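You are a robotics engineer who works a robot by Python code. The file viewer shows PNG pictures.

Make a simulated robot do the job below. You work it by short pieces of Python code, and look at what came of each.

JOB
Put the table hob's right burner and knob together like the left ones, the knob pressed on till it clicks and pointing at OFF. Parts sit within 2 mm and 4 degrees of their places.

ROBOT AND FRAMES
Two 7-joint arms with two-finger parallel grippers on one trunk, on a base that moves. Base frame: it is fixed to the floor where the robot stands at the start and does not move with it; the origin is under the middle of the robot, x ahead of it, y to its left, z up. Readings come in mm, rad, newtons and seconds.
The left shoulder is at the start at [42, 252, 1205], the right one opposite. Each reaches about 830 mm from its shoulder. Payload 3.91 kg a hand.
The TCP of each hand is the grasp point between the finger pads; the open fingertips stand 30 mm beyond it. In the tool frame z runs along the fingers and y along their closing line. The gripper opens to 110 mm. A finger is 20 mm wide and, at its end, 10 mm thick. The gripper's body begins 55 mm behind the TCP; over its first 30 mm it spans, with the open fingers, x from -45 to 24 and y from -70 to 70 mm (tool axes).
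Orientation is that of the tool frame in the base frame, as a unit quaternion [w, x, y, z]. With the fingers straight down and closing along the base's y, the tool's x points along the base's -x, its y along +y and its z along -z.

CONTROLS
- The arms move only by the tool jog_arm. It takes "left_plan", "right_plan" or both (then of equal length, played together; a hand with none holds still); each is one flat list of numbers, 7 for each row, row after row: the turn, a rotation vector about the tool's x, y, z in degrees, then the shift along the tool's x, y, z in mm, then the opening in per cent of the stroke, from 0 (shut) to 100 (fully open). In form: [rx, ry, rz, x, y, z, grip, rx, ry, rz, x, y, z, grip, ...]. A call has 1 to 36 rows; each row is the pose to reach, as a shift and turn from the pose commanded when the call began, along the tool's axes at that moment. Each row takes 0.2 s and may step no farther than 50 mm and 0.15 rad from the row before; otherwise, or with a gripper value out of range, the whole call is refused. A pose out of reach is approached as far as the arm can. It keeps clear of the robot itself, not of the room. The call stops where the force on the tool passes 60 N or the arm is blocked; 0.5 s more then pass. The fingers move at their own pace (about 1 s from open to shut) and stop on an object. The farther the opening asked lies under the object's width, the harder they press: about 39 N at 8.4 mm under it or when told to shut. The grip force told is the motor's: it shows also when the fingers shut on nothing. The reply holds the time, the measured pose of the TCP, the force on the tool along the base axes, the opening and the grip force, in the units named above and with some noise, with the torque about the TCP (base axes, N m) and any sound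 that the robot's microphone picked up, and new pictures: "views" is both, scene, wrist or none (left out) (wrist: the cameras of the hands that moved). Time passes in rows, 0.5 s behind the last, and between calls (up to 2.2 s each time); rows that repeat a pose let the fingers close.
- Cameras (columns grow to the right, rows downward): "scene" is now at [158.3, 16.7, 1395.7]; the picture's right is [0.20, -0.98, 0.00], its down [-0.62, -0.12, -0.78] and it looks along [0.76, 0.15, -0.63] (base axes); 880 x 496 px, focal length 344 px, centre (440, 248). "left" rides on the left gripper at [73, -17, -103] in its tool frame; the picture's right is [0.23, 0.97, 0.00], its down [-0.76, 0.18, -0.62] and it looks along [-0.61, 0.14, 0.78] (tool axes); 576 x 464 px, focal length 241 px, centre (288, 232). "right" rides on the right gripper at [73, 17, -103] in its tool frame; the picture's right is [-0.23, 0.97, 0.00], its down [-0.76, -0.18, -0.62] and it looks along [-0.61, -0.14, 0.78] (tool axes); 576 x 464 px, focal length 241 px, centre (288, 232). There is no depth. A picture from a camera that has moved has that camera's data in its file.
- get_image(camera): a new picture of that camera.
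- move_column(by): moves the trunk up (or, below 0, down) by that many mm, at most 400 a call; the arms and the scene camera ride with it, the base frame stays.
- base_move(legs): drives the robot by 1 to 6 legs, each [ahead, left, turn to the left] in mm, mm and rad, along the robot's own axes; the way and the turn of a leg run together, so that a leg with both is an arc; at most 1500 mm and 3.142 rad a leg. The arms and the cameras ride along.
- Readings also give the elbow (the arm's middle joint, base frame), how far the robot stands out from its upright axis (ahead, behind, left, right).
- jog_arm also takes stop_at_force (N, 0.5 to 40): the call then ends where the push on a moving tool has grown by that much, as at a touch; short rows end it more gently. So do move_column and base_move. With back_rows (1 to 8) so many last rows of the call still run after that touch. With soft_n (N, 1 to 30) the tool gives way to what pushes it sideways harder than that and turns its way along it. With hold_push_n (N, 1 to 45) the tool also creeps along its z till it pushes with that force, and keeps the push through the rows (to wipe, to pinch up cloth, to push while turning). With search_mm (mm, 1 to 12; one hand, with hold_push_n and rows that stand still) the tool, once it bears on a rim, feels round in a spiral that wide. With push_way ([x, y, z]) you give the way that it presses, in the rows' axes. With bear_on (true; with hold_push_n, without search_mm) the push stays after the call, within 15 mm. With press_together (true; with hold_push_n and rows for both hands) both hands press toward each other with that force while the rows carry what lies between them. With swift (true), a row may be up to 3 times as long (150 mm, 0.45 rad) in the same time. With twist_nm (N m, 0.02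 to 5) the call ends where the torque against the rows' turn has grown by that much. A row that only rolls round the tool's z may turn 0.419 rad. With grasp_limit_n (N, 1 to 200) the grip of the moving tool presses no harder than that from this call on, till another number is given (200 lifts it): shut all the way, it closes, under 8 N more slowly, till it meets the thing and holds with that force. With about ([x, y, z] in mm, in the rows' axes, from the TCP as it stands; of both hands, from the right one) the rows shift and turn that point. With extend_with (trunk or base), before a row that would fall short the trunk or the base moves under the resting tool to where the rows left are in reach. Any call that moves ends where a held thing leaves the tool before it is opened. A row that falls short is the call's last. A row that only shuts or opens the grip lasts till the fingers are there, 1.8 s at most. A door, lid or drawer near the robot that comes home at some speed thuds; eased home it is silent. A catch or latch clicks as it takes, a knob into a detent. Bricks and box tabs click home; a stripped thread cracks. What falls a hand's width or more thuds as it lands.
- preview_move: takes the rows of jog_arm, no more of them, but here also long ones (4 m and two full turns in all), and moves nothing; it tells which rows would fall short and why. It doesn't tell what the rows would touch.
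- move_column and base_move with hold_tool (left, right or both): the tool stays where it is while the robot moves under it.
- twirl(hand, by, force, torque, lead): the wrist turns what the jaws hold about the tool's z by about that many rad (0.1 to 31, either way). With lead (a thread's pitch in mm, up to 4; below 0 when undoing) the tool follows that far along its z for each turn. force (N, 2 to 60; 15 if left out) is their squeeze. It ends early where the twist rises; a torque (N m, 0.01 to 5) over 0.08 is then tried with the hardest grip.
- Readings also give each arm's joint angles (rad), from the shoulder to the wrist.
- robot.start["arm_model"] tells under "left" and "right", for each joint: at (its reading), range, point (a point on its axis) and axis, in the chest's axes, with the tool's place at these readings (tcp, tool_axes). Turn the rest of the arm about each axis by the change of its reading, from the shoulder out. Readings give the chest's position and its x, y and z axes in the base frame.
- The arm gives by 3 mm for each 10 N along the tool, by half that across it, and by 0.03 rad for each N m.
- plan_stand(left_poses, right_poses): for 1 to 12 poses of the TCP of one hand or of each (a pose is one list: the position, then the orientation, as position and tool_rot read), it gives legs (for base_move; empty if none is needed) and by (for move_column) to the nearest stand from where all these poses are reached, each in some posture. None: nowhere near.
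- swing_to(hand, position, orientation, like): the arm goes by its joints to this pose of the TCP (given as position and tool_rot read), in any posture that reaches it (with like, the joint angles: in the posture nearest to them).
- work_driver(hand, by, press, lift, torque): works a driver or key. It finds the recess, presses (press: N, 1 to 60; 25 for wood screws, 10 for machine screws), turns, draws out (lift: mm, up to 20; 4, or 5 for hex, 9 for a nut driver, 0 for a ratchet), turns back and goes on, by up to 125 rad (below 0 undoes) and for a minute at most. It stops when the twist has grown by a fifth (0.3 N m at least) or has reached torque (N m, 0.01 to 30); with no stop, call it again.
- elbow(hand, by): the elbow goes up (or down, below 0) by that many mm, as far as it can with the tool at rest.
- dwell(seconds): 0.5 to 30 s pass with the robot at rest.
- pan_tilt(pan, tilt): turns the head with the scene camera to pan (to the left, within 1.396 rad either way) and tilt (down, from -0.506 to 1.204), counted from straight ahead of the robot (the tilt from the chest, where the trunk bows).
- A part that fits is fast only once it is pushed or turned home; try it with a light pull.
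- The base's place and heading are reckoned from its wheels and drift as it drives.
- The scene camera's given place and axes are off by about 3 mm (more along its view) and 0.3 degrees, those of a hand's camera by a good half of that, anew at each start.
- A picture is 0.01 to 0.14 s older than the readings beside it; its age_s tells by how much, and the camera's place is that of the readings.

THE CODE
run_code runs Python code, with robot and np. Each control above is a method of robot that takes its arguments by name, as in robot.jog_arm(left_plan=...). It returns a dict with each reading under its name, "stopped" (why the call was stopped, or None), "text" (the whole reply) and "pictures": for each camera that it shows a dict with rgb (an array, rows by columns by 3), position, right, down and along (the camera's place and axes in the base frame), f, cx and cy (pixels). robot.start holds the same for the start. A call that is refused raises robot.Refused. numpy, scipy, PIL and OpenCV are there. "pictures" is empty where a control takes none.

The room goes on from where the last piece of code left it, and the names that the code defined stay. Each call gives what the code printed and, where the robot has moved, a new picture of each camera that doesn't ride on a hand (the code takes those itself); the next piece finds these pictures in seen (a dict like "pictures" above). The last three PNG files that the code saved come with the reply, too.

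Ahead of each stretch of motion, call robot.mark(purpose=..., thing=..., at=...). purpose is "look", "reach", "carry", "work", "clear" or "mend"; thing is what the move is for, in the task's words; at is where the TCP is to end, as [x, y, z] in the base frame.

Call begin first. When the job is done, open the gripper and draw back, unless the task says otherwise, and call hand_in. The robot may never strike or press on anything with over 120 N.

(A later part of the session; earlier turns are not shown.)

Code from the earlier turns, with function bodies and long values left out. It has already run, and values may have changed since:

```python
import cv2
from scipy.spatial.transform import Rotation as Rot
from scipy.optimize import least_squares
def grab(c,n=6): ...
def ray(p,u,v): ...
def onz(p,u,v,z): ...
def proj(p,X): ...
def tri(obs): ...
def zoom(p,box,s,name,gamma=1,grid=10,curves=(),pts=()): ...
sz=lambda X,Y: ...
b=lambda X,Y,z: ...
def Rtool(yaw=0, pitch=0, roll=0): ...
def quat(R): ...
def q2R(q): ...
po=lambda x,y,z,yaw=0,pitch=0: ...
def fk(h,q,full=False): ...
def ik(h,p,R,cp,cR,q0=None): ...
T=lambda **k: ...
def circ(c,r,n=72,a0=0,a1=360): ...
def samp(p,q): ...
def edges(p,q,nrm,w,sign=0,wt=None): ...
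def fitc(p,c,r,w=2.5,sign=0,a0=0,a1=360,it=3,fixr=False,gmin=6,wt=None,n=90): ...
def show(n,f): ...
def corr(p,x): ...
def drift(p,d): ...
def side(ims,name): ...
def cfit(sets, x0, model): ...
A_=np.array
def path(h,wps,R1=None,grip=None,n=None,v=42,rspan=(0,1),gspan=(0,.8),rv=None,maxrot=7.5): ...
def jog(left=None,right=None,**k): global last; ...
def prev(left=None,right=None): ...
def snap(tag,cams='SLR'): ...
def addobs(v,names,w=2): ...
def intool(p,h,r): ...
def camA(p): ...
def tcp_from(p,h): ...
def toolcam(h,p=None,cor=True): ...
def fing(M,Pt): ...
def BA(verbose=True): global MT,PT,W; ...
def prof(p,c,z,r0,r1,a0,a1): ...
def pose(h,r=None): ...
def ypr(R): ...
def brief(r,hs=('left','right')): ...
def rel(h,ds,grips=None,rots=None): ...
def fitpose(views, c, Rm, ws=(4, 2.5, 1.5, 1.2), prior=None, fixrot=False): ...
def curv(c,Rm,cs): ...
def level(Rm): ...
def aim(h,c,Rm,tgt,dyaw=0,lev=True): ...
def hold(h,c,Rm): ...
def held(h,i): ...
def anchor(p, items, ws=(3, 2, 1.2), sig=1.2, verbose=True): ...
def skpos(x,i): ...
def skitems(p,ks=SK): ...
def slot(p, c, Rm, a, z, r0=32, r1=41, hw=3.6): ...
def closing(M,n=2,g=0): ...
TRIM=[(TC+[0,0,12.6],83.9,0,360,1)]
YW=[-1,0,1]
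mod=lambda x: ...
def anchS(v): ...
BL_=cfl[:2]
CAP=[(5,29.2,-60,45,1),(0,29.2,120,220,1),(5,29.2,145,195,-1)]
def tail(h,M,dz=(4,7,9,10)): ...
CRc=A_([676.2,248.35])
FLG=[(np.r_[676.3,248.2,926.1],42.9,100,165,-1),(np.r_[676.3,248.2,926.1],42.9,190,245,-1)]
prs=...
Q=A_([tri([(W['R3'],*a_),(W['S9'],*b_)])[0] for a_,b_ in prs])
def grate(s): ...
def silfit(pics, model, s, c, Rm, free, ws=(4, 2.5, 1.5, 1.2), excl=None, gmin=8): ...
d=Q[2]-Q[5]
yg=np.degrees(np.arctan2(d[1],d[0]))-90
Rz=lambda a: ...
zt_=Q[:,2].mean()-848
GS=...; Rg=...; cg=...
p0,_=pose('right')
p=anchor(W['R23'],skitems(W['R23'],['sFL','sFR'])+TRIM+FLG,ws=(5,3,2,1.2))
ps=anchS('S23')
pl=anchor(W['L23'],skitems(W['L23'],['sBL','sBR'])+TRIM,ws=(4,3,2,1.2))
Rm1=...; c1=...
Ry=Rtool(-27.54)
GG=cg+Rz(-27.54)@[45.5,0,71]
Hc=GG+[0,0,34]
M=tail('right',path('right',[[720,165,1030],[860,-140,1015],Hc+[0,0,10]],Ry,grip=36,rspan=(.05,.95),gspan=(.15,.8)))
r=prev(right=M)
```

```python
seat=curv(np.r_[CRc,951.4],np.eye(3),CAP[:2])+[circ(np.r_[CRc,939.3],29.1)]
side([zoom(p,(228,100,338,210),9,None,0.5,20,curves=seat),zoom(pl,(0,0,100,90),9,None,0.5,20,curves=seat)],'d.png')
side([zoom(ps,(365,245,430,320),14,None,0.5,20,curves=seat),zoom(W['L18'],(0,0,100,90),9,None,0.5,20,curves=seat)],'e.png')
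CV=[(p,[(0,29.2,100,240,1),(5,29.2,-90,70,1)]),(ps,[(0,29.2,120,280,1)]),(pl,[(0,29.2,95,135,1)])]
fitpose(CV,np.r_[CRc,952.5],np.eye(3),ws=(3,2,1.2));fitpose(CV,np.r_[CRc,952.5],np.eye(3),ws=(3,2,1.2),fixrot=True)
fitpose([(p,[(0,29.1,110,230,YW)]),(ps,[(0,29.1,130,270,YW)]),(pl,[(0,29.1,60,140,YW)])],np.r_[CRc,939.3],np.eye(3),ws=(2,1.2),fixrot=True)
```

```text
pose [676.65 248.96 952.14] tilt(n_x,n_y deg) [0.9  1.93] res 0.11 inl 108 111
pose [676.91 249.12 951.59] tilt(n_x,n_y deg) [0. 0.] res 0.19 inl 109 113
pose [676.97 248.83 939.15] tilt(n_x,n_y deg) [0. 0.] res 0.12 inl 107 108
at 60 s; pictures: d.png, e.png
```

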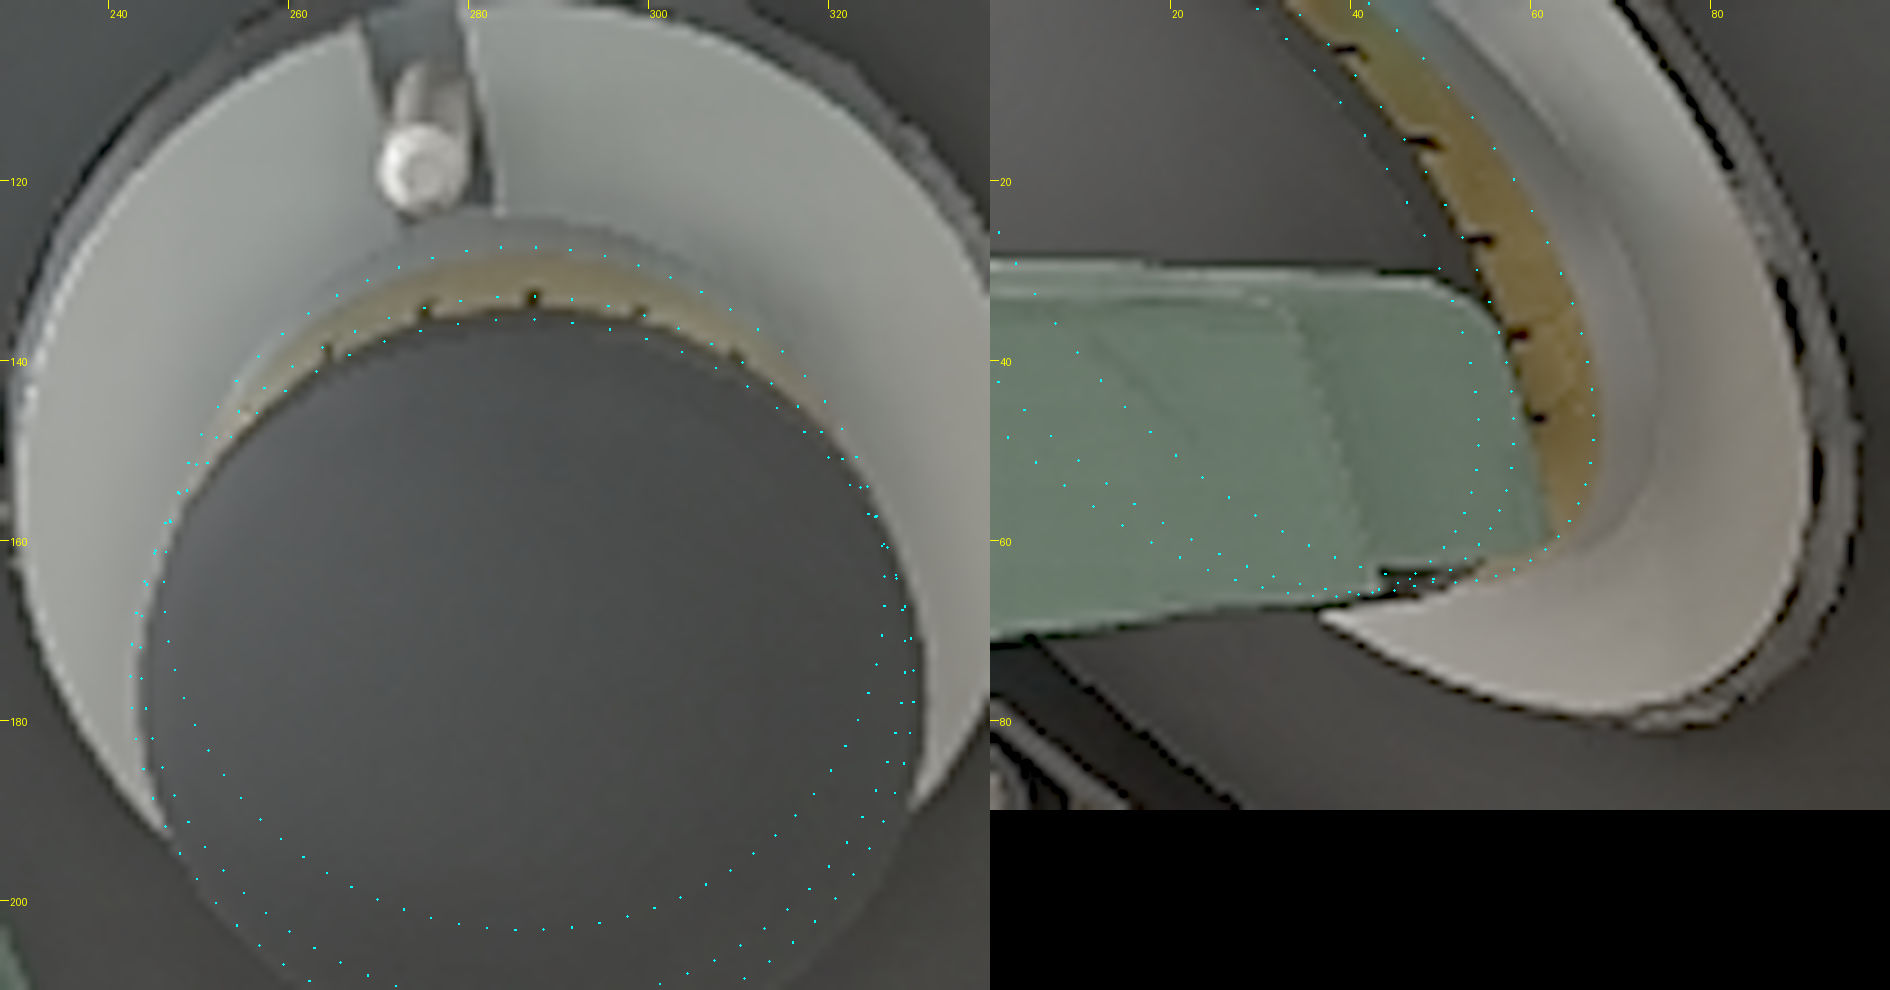

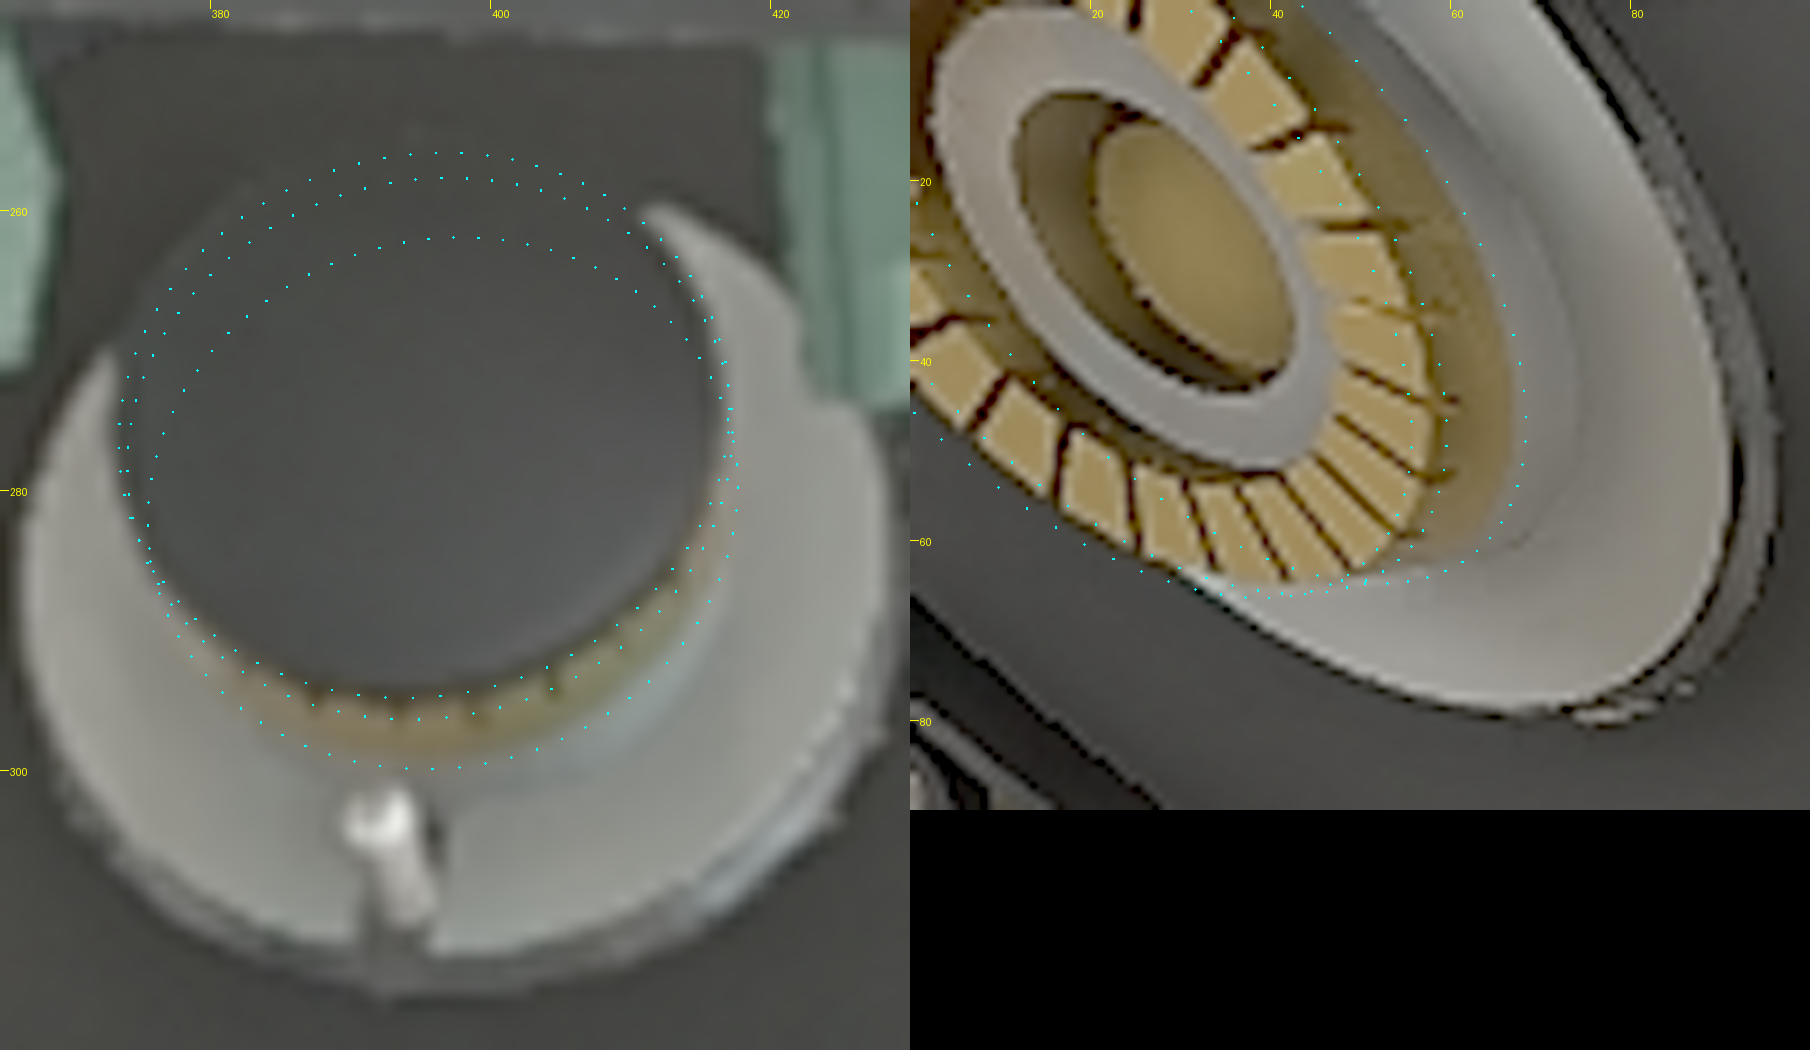

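```python
robot.mark(purpose='reach',thing="right burner's pan support",at=GG.tolist())
r=jog(right=M);snap('24','SRL')
fingx=lambda q:(q[:,1]>165)&(q[:,0]>205)&(q[:,0]<365)|(q[:,1]>318-q[:,0]*.145)
_,c1,Rm1=silfit([W['R24']],grate,GS,cg,Rg,[0,1,2,5],ws=(6,4,2,1.2),excl=[fingx])
zoom(W['R24'],(0,0,576,300),3,'a.png',0.5,20,curves=[grate(GS)[0]@Rm1.T+c1])
ps=anchS('S24');pl=anchor(W['L24'],skitems(W['L24'],['sBL','sBR'])+TRIM,ws=(4,3,2,1.2))
fitpose([(ps,[(0,29.2,120,280,1),(5,29.2,-70,-40,1)]),(pl,[(0,29.2,30,135,1),(5,29.2,-30,10,1)])],np.r_[CRc,952],np.eye(3),ws=(2,1.2),fixrot=True)
fitpose([(ps,[(0,29.1,130,270,YW)]),(pl,[(0,29.1,40,140,YW)])],np.r_[CRc,939.3],np.eye(3),ws=(2,1.2),fixrot=True)
fitpose([(ps,[(3.5,42.9,90,310,-1)]),(pl,[(3.5,42.9,20,140,-1)])],np.r_[CRc,922.6],np.eye(3),ws=(2,1.2),fixrot=True)
zoom(pl,(0,0,140,125),9,'b.png',0.5,20)
```

```text
t 64.6 stopped None
  right [ 891.3 -190.2  953.1] ypr [-27.45  -0.13  -0.03] F [-0.1, -0.3, 0.3] M [-0.04, -0.02, 0.0] w 35.7 gf 0.1 q [ 1.7   0.84 -1.47  1.34 -1.68  1.51 -2.17]
sil [ 849.56 -170.77  847.7 ] ZYX [-27.34   0.     0.  ]  res 0.28 112 137
anchor shift [ 0.44  0.66 -0.37] res 0.1 128 129
anchor shift [ 0.14  0.85 -0.35] res 0.21 80 83
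pose [677.28 249.12 951.31] tilt(n_x,n_y deg) [0. 0.] res 0.1 inl 95 97
pose [676.89 248.98 939.39] tilt(n_x,n_y deg) [0. 0.] res 0.12 inl 76 76
pose [676.24 248.32 922.77] tilt(n_x,n_y deg) [0. 0.] res 0.19 inl 100 109
at 65 s; pictures: scene, a.png, b.png
```

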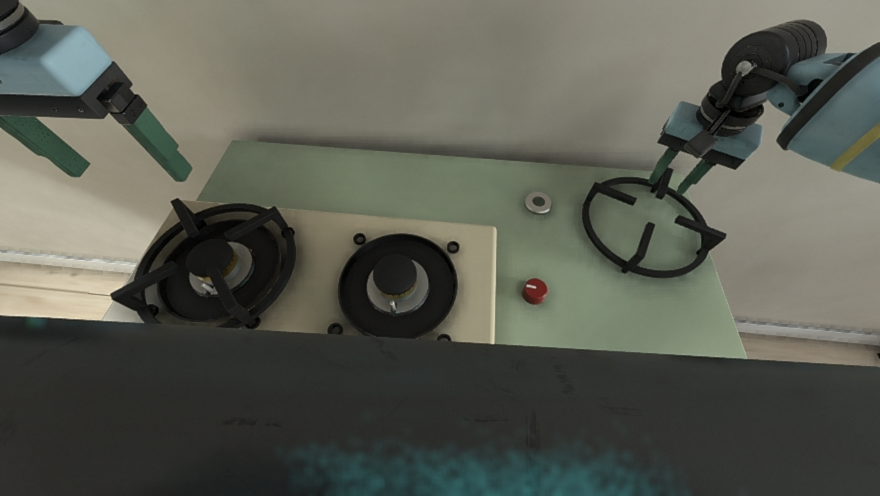

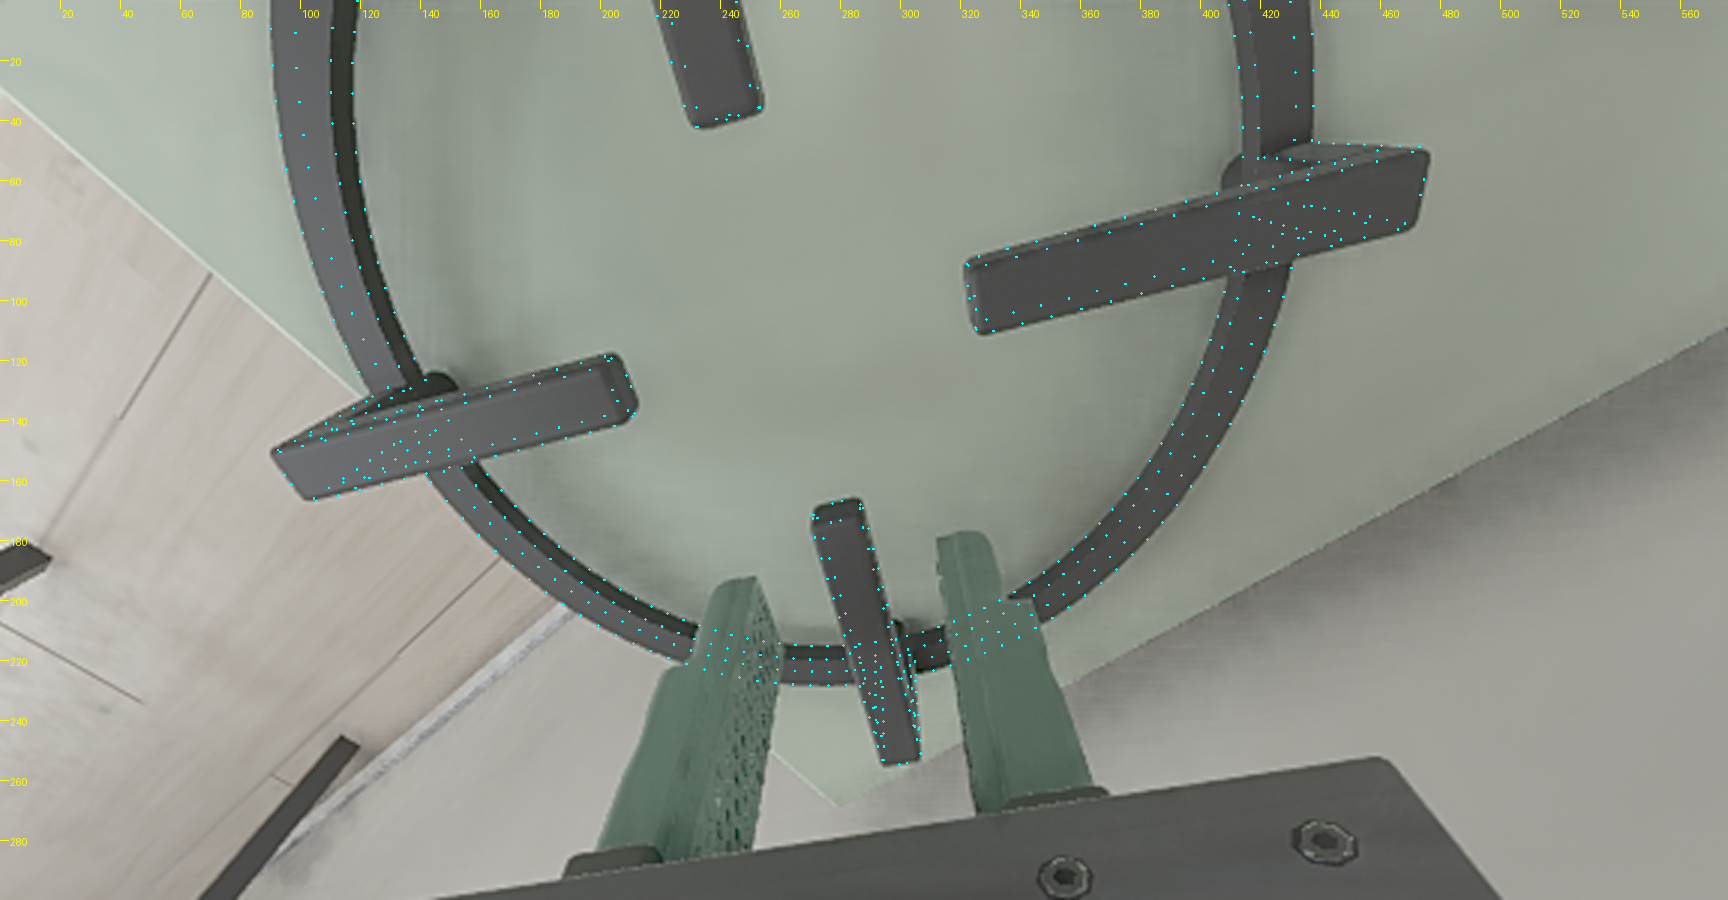

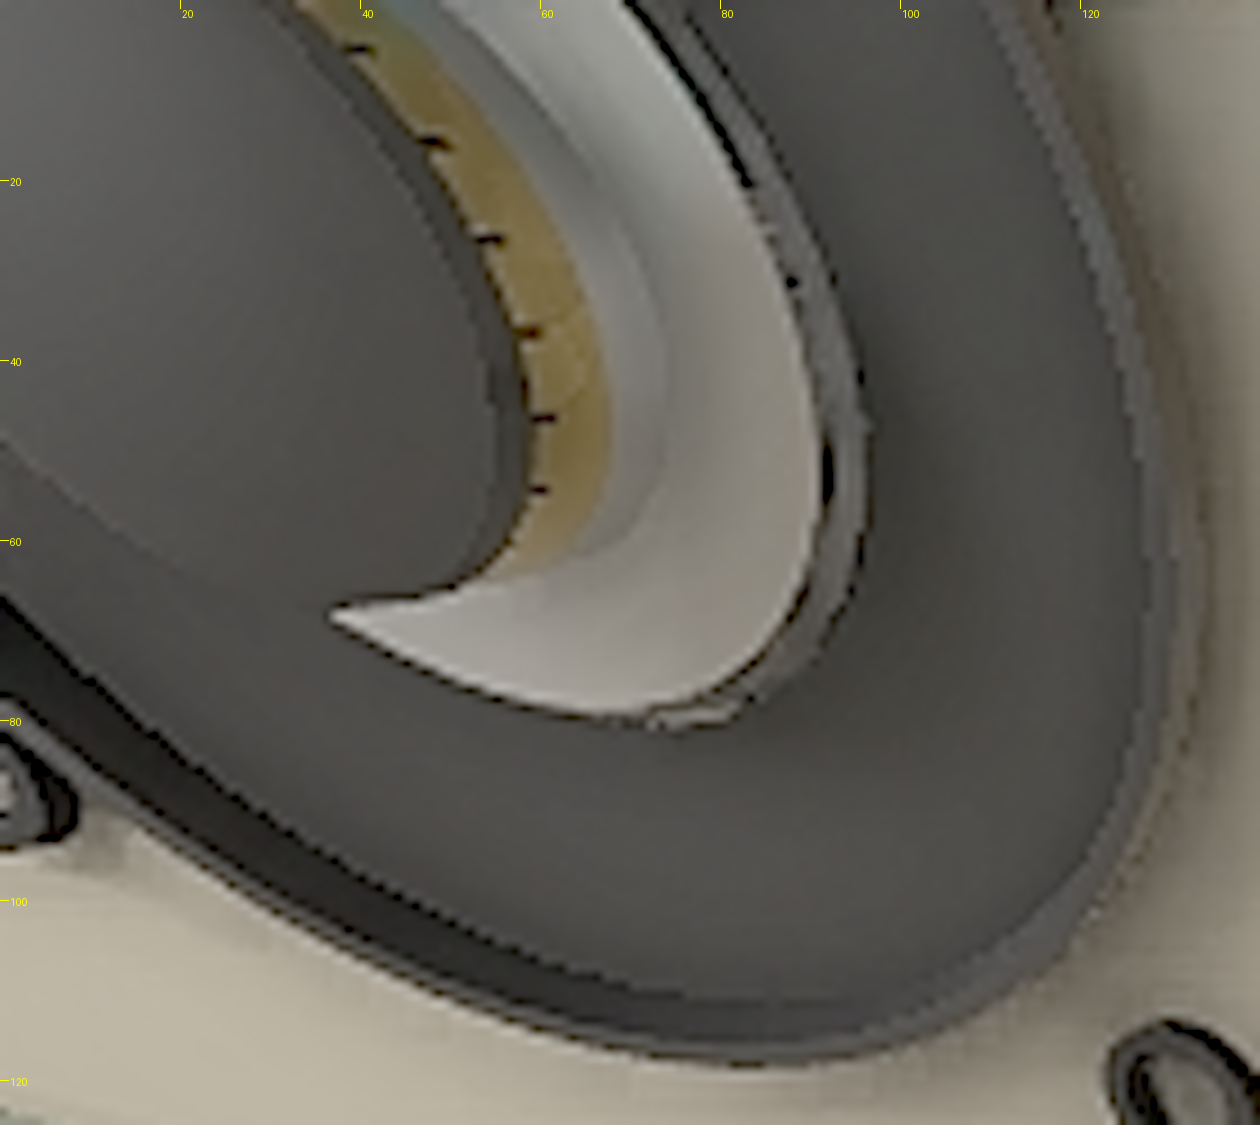

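```python
G2=c1+Rm1@[45.5,0,71]
r=jog(right=closing(path('right',[G2+[.3,.3,0]],Rtool(-27.34),grip=24,n=4),3))
snap('25','R')
fingx=lambda q:(q[:,1]>165)&(q[:,0]>225)&(q[:,0]<345)|(q[:,1]>312-q[:,0]*.145)
_,c,Rm=silfit([W['R25']],grate,GS,c1,Rm1,[0,1,2,3,4,5],ws=(8,5,3,2,1.2),excl=[fingx])
zoom(W['R25'],(0,0,576,300),3,'a.png',0.5,20,curves=[grate(GS)[0]@Rm.T+c])
inh=hold('right',c,Rm);print(inh[0])
```

```text
t 66.6 stopped None
  right [ 890.9 -192.3  920.6] ypr [-2.755e+01 -1.800e-01  1.000e-02] F [-0.3, 1.1, -1.0] M [0.03, -0.01, 0.0] w 11.7 gf 39.4 q [ 1.65  0.83 -1.48  1.31 -1.7   1.45 -2.18]
   {'left_mean force': [-0.05, 0.29, 0.13], 'right_mean force': [-0.46, 0.18, 0.04]}
sil [ 849.81 -171.31  848.7 ] ZYX [-27.44   0.11   0.25]  res 0.36 99 141
[45.90100443 -0.34814103 72.01182421]
at 67 s; pictures: scene, a.png
```

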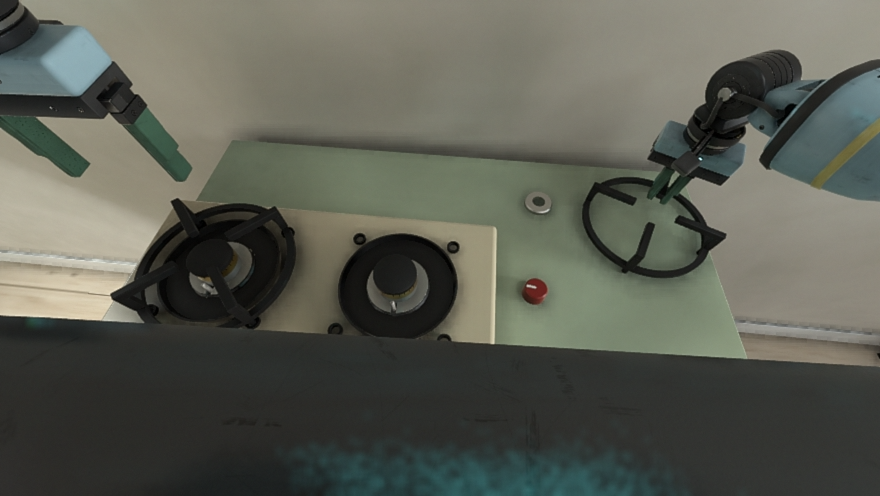

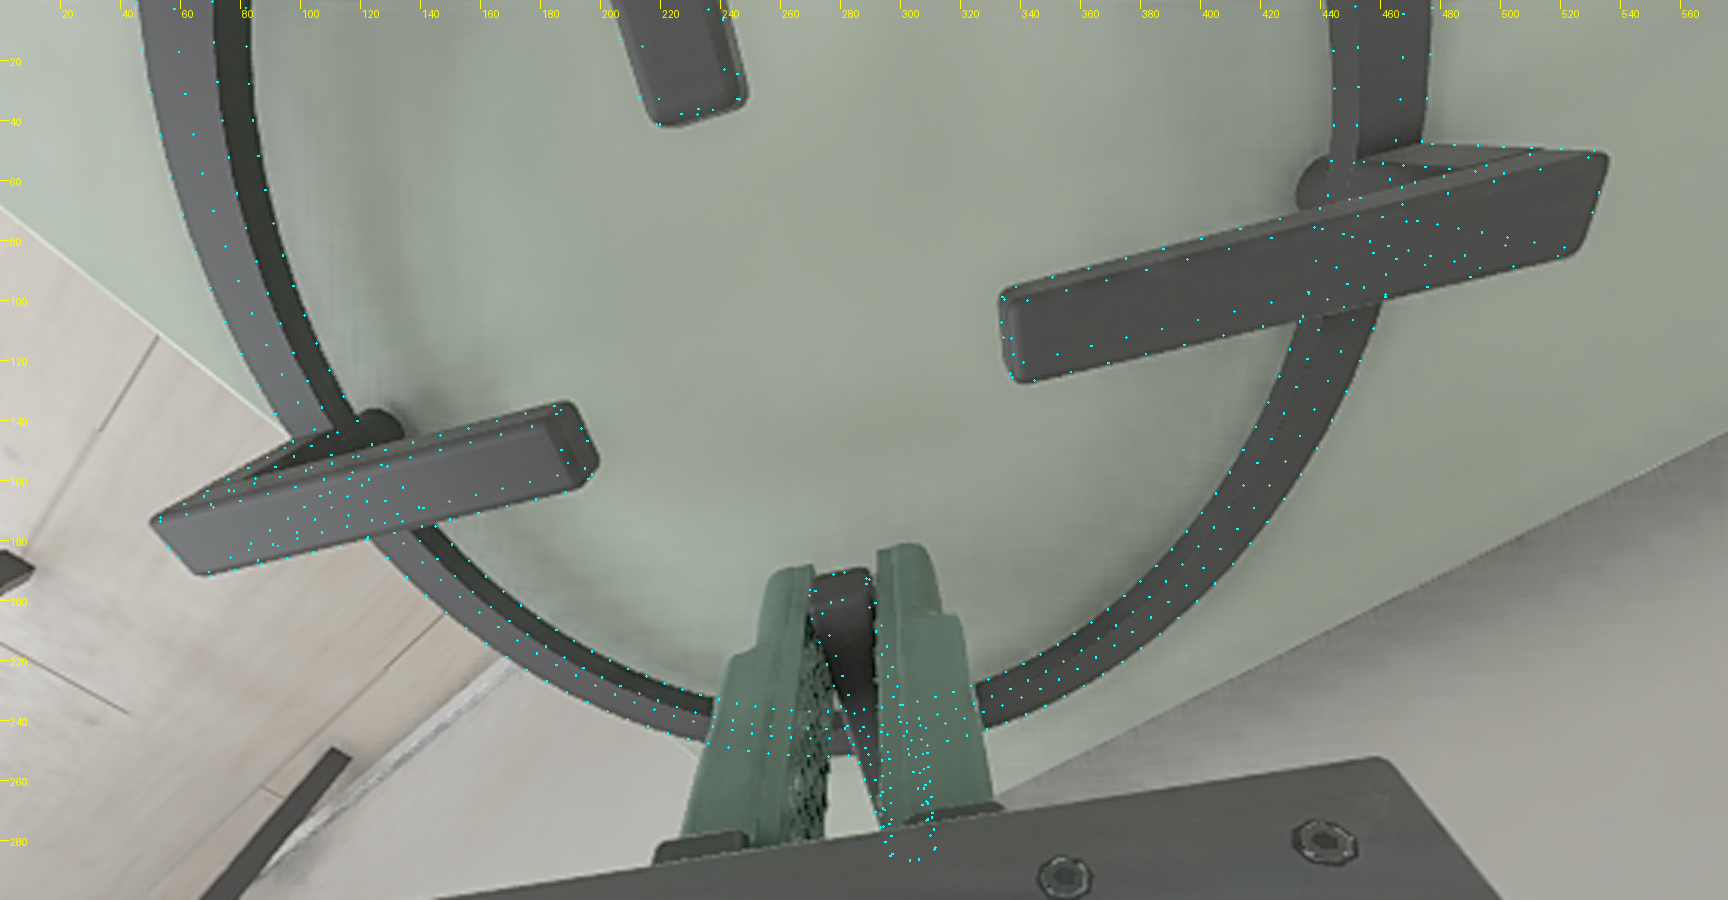

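```python
GC=A_([676.35,248.1])
T1,R1=aim('right',c,Rm,np.r_[GC,930],dyaw=-47.62+27.44,lev=False)
robot.mark(purpose='carry',thing="right burner's pan support",at=(T1-[0,0,14]).tolist())
r=jog(right=rel('right',[[0,0,4],[0,1,14],[-1,4,30],[-3,10,48],[-5,16,60]]))
snap('26','SR')
c,Rm=held('right',inh);print(c)
_,c,Rm=silfit([W['R26']],grate,GS,c,Rm,[0,1,2,3,4,5],ws=(8,5,3,2,1.2),excl=[fingx])
silfit([W['S26']],grate,GS,c,Rm,[0,1,2,3,4,5],ws=(3,2,1.2))
zoom(W['R26'],(0,0,576,300),3,'a.png',0.5,20,curves=[grate(GS)[0]@Rm.T+c])
```

```text
t 68.1 stopped None
  right [ 885.8 -174.9  978.9] ypr [-27.59   0.24  -0.07] F [-0.8, 0.6, -7.8] M [-0.15, -0.28, 0.0] w 11.7 gf 39.1 q [ 1.74  0.85 -1.44  1.41 -1.68  1.56 -2.11]
[ 845.21790608 -154.13273086  906.72336949]
sil [ 846.64 -155.01  905.19] ZYX [-27.33  -2.     0.14]  res 0.28 117 143
sil [ 846.92 -155.69  906.17] ZYX [-27.52  -2.12  -0.11]  res 0.1 330 338
at 68 s; pictures: scene, a.png
```

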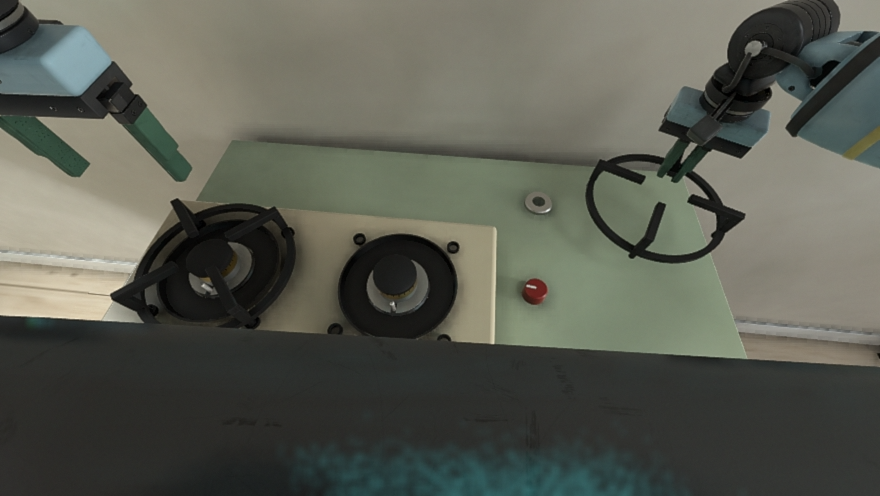

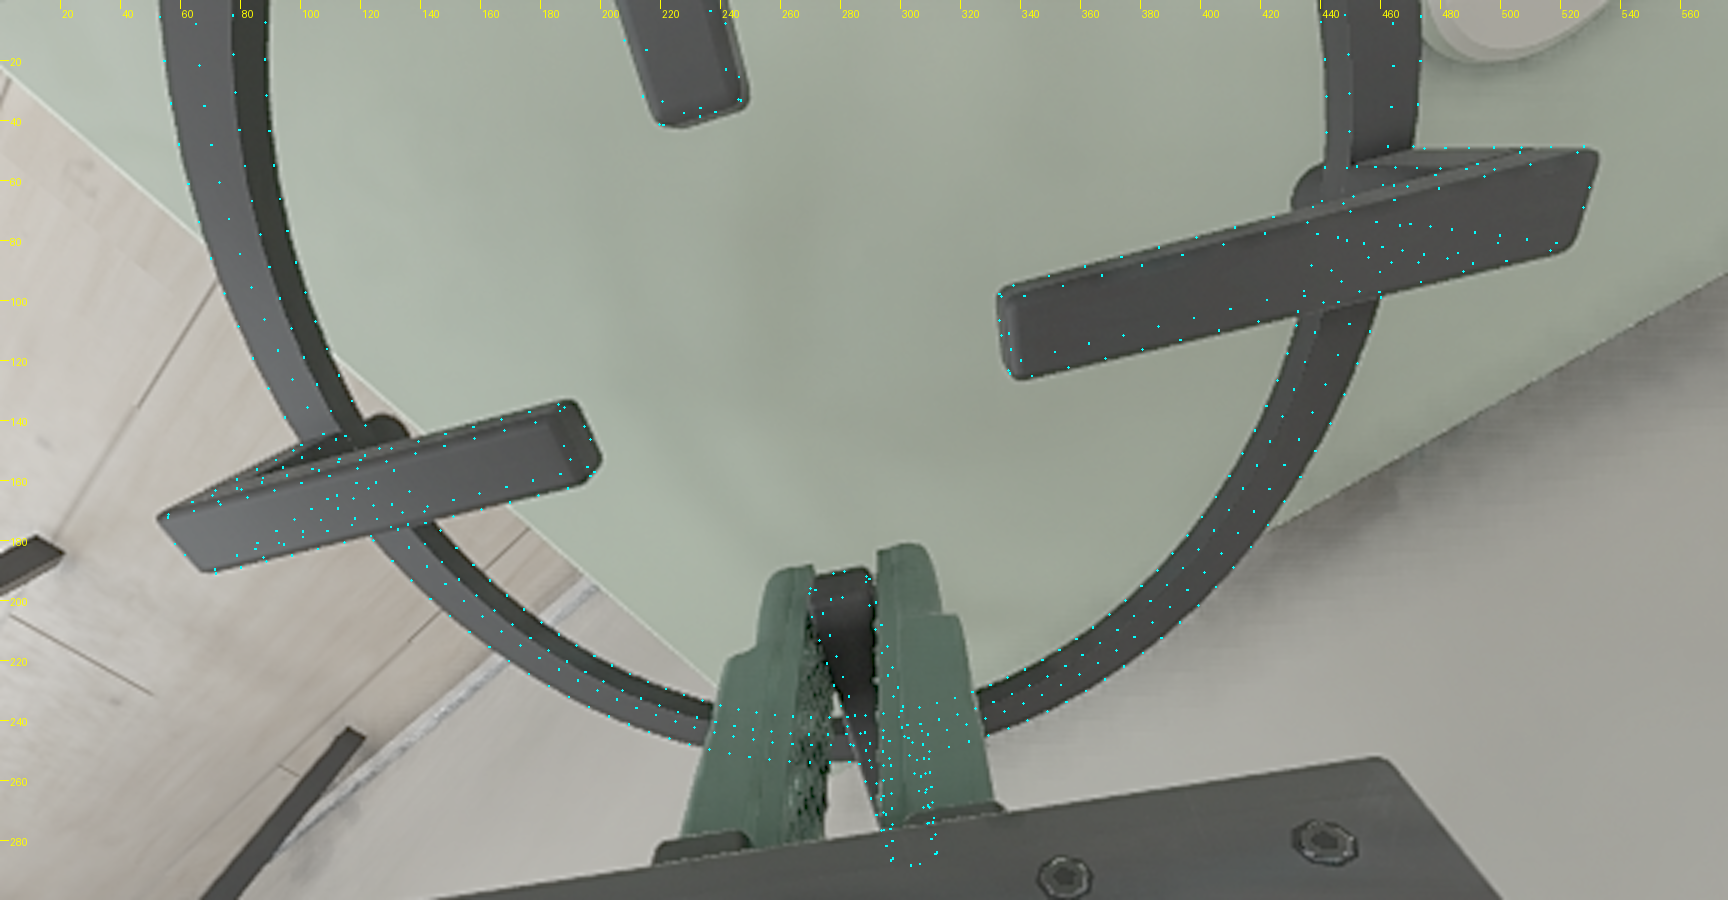

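```python
inh=hold('right',c,Rm)
T1,R1=aim('right',c,Rm,np.r_[GC,945],dyaw=-47.62+27.4);print(T1,ypr(R1))
p0,_=pose('right')
M=tail('right',path('right',[p0+[-25,70,75],[780,80,1085],T1+[4,-8,48],T1+[0,0,10]],R1,v=42),dz=(5,8.5,10))
print(len(M));r=prev(right=M)
if 'every row' in r['text']:
    r=jog(right=M);snap('27','SRL')
    c,Rm=held('right',inh);print(c)
    _,c,Rm=silfit([W['R27']],grate,GS,c,Rm,[0,1,2,3,4,5],ws=(8,5,3,2,1.2),excl=[fingx])
    zoom(W['R27'],(0,0,576,300),3,'a.png',0.5,20,curves=[grate(GS)[0]@Rm.T+c])
    zoom(W['S27'],(290,180,510,350),7,'b.png',0.5,20,curves=[grate(GS)[0]@Rm.T+c])
    zoom(W['L27'],(0,0,220,170),7,'c.png',0.5,20,curves=[grate(GS)[0]@Rm.T+c])
```

```text
[ 708.11621029  214.16135944 1017.16076905] [-47.82  -1.76  -0.22]
20
every row is in reach
t 72.5 stopped None
  right [ 706.7  211.7 1018.1] ypr [-47.69  -1.99  -0.38] F [0.3, 0.0, -6.4] M [-0.33, -0.21, 0.03] w 11.7 gf 39.2 q [ 1.83  0.15 -1.51  1.79 -1.59  1.61 -0.67]
[674.51754343 245.6765407  946.08011202]
sil [677.86 242.63 942.21] ZYX [-47.71  -3.85  -0.63]  res 0.24 121 147
at 72 s; pictures: scene, a.png, b.png, c.png
```

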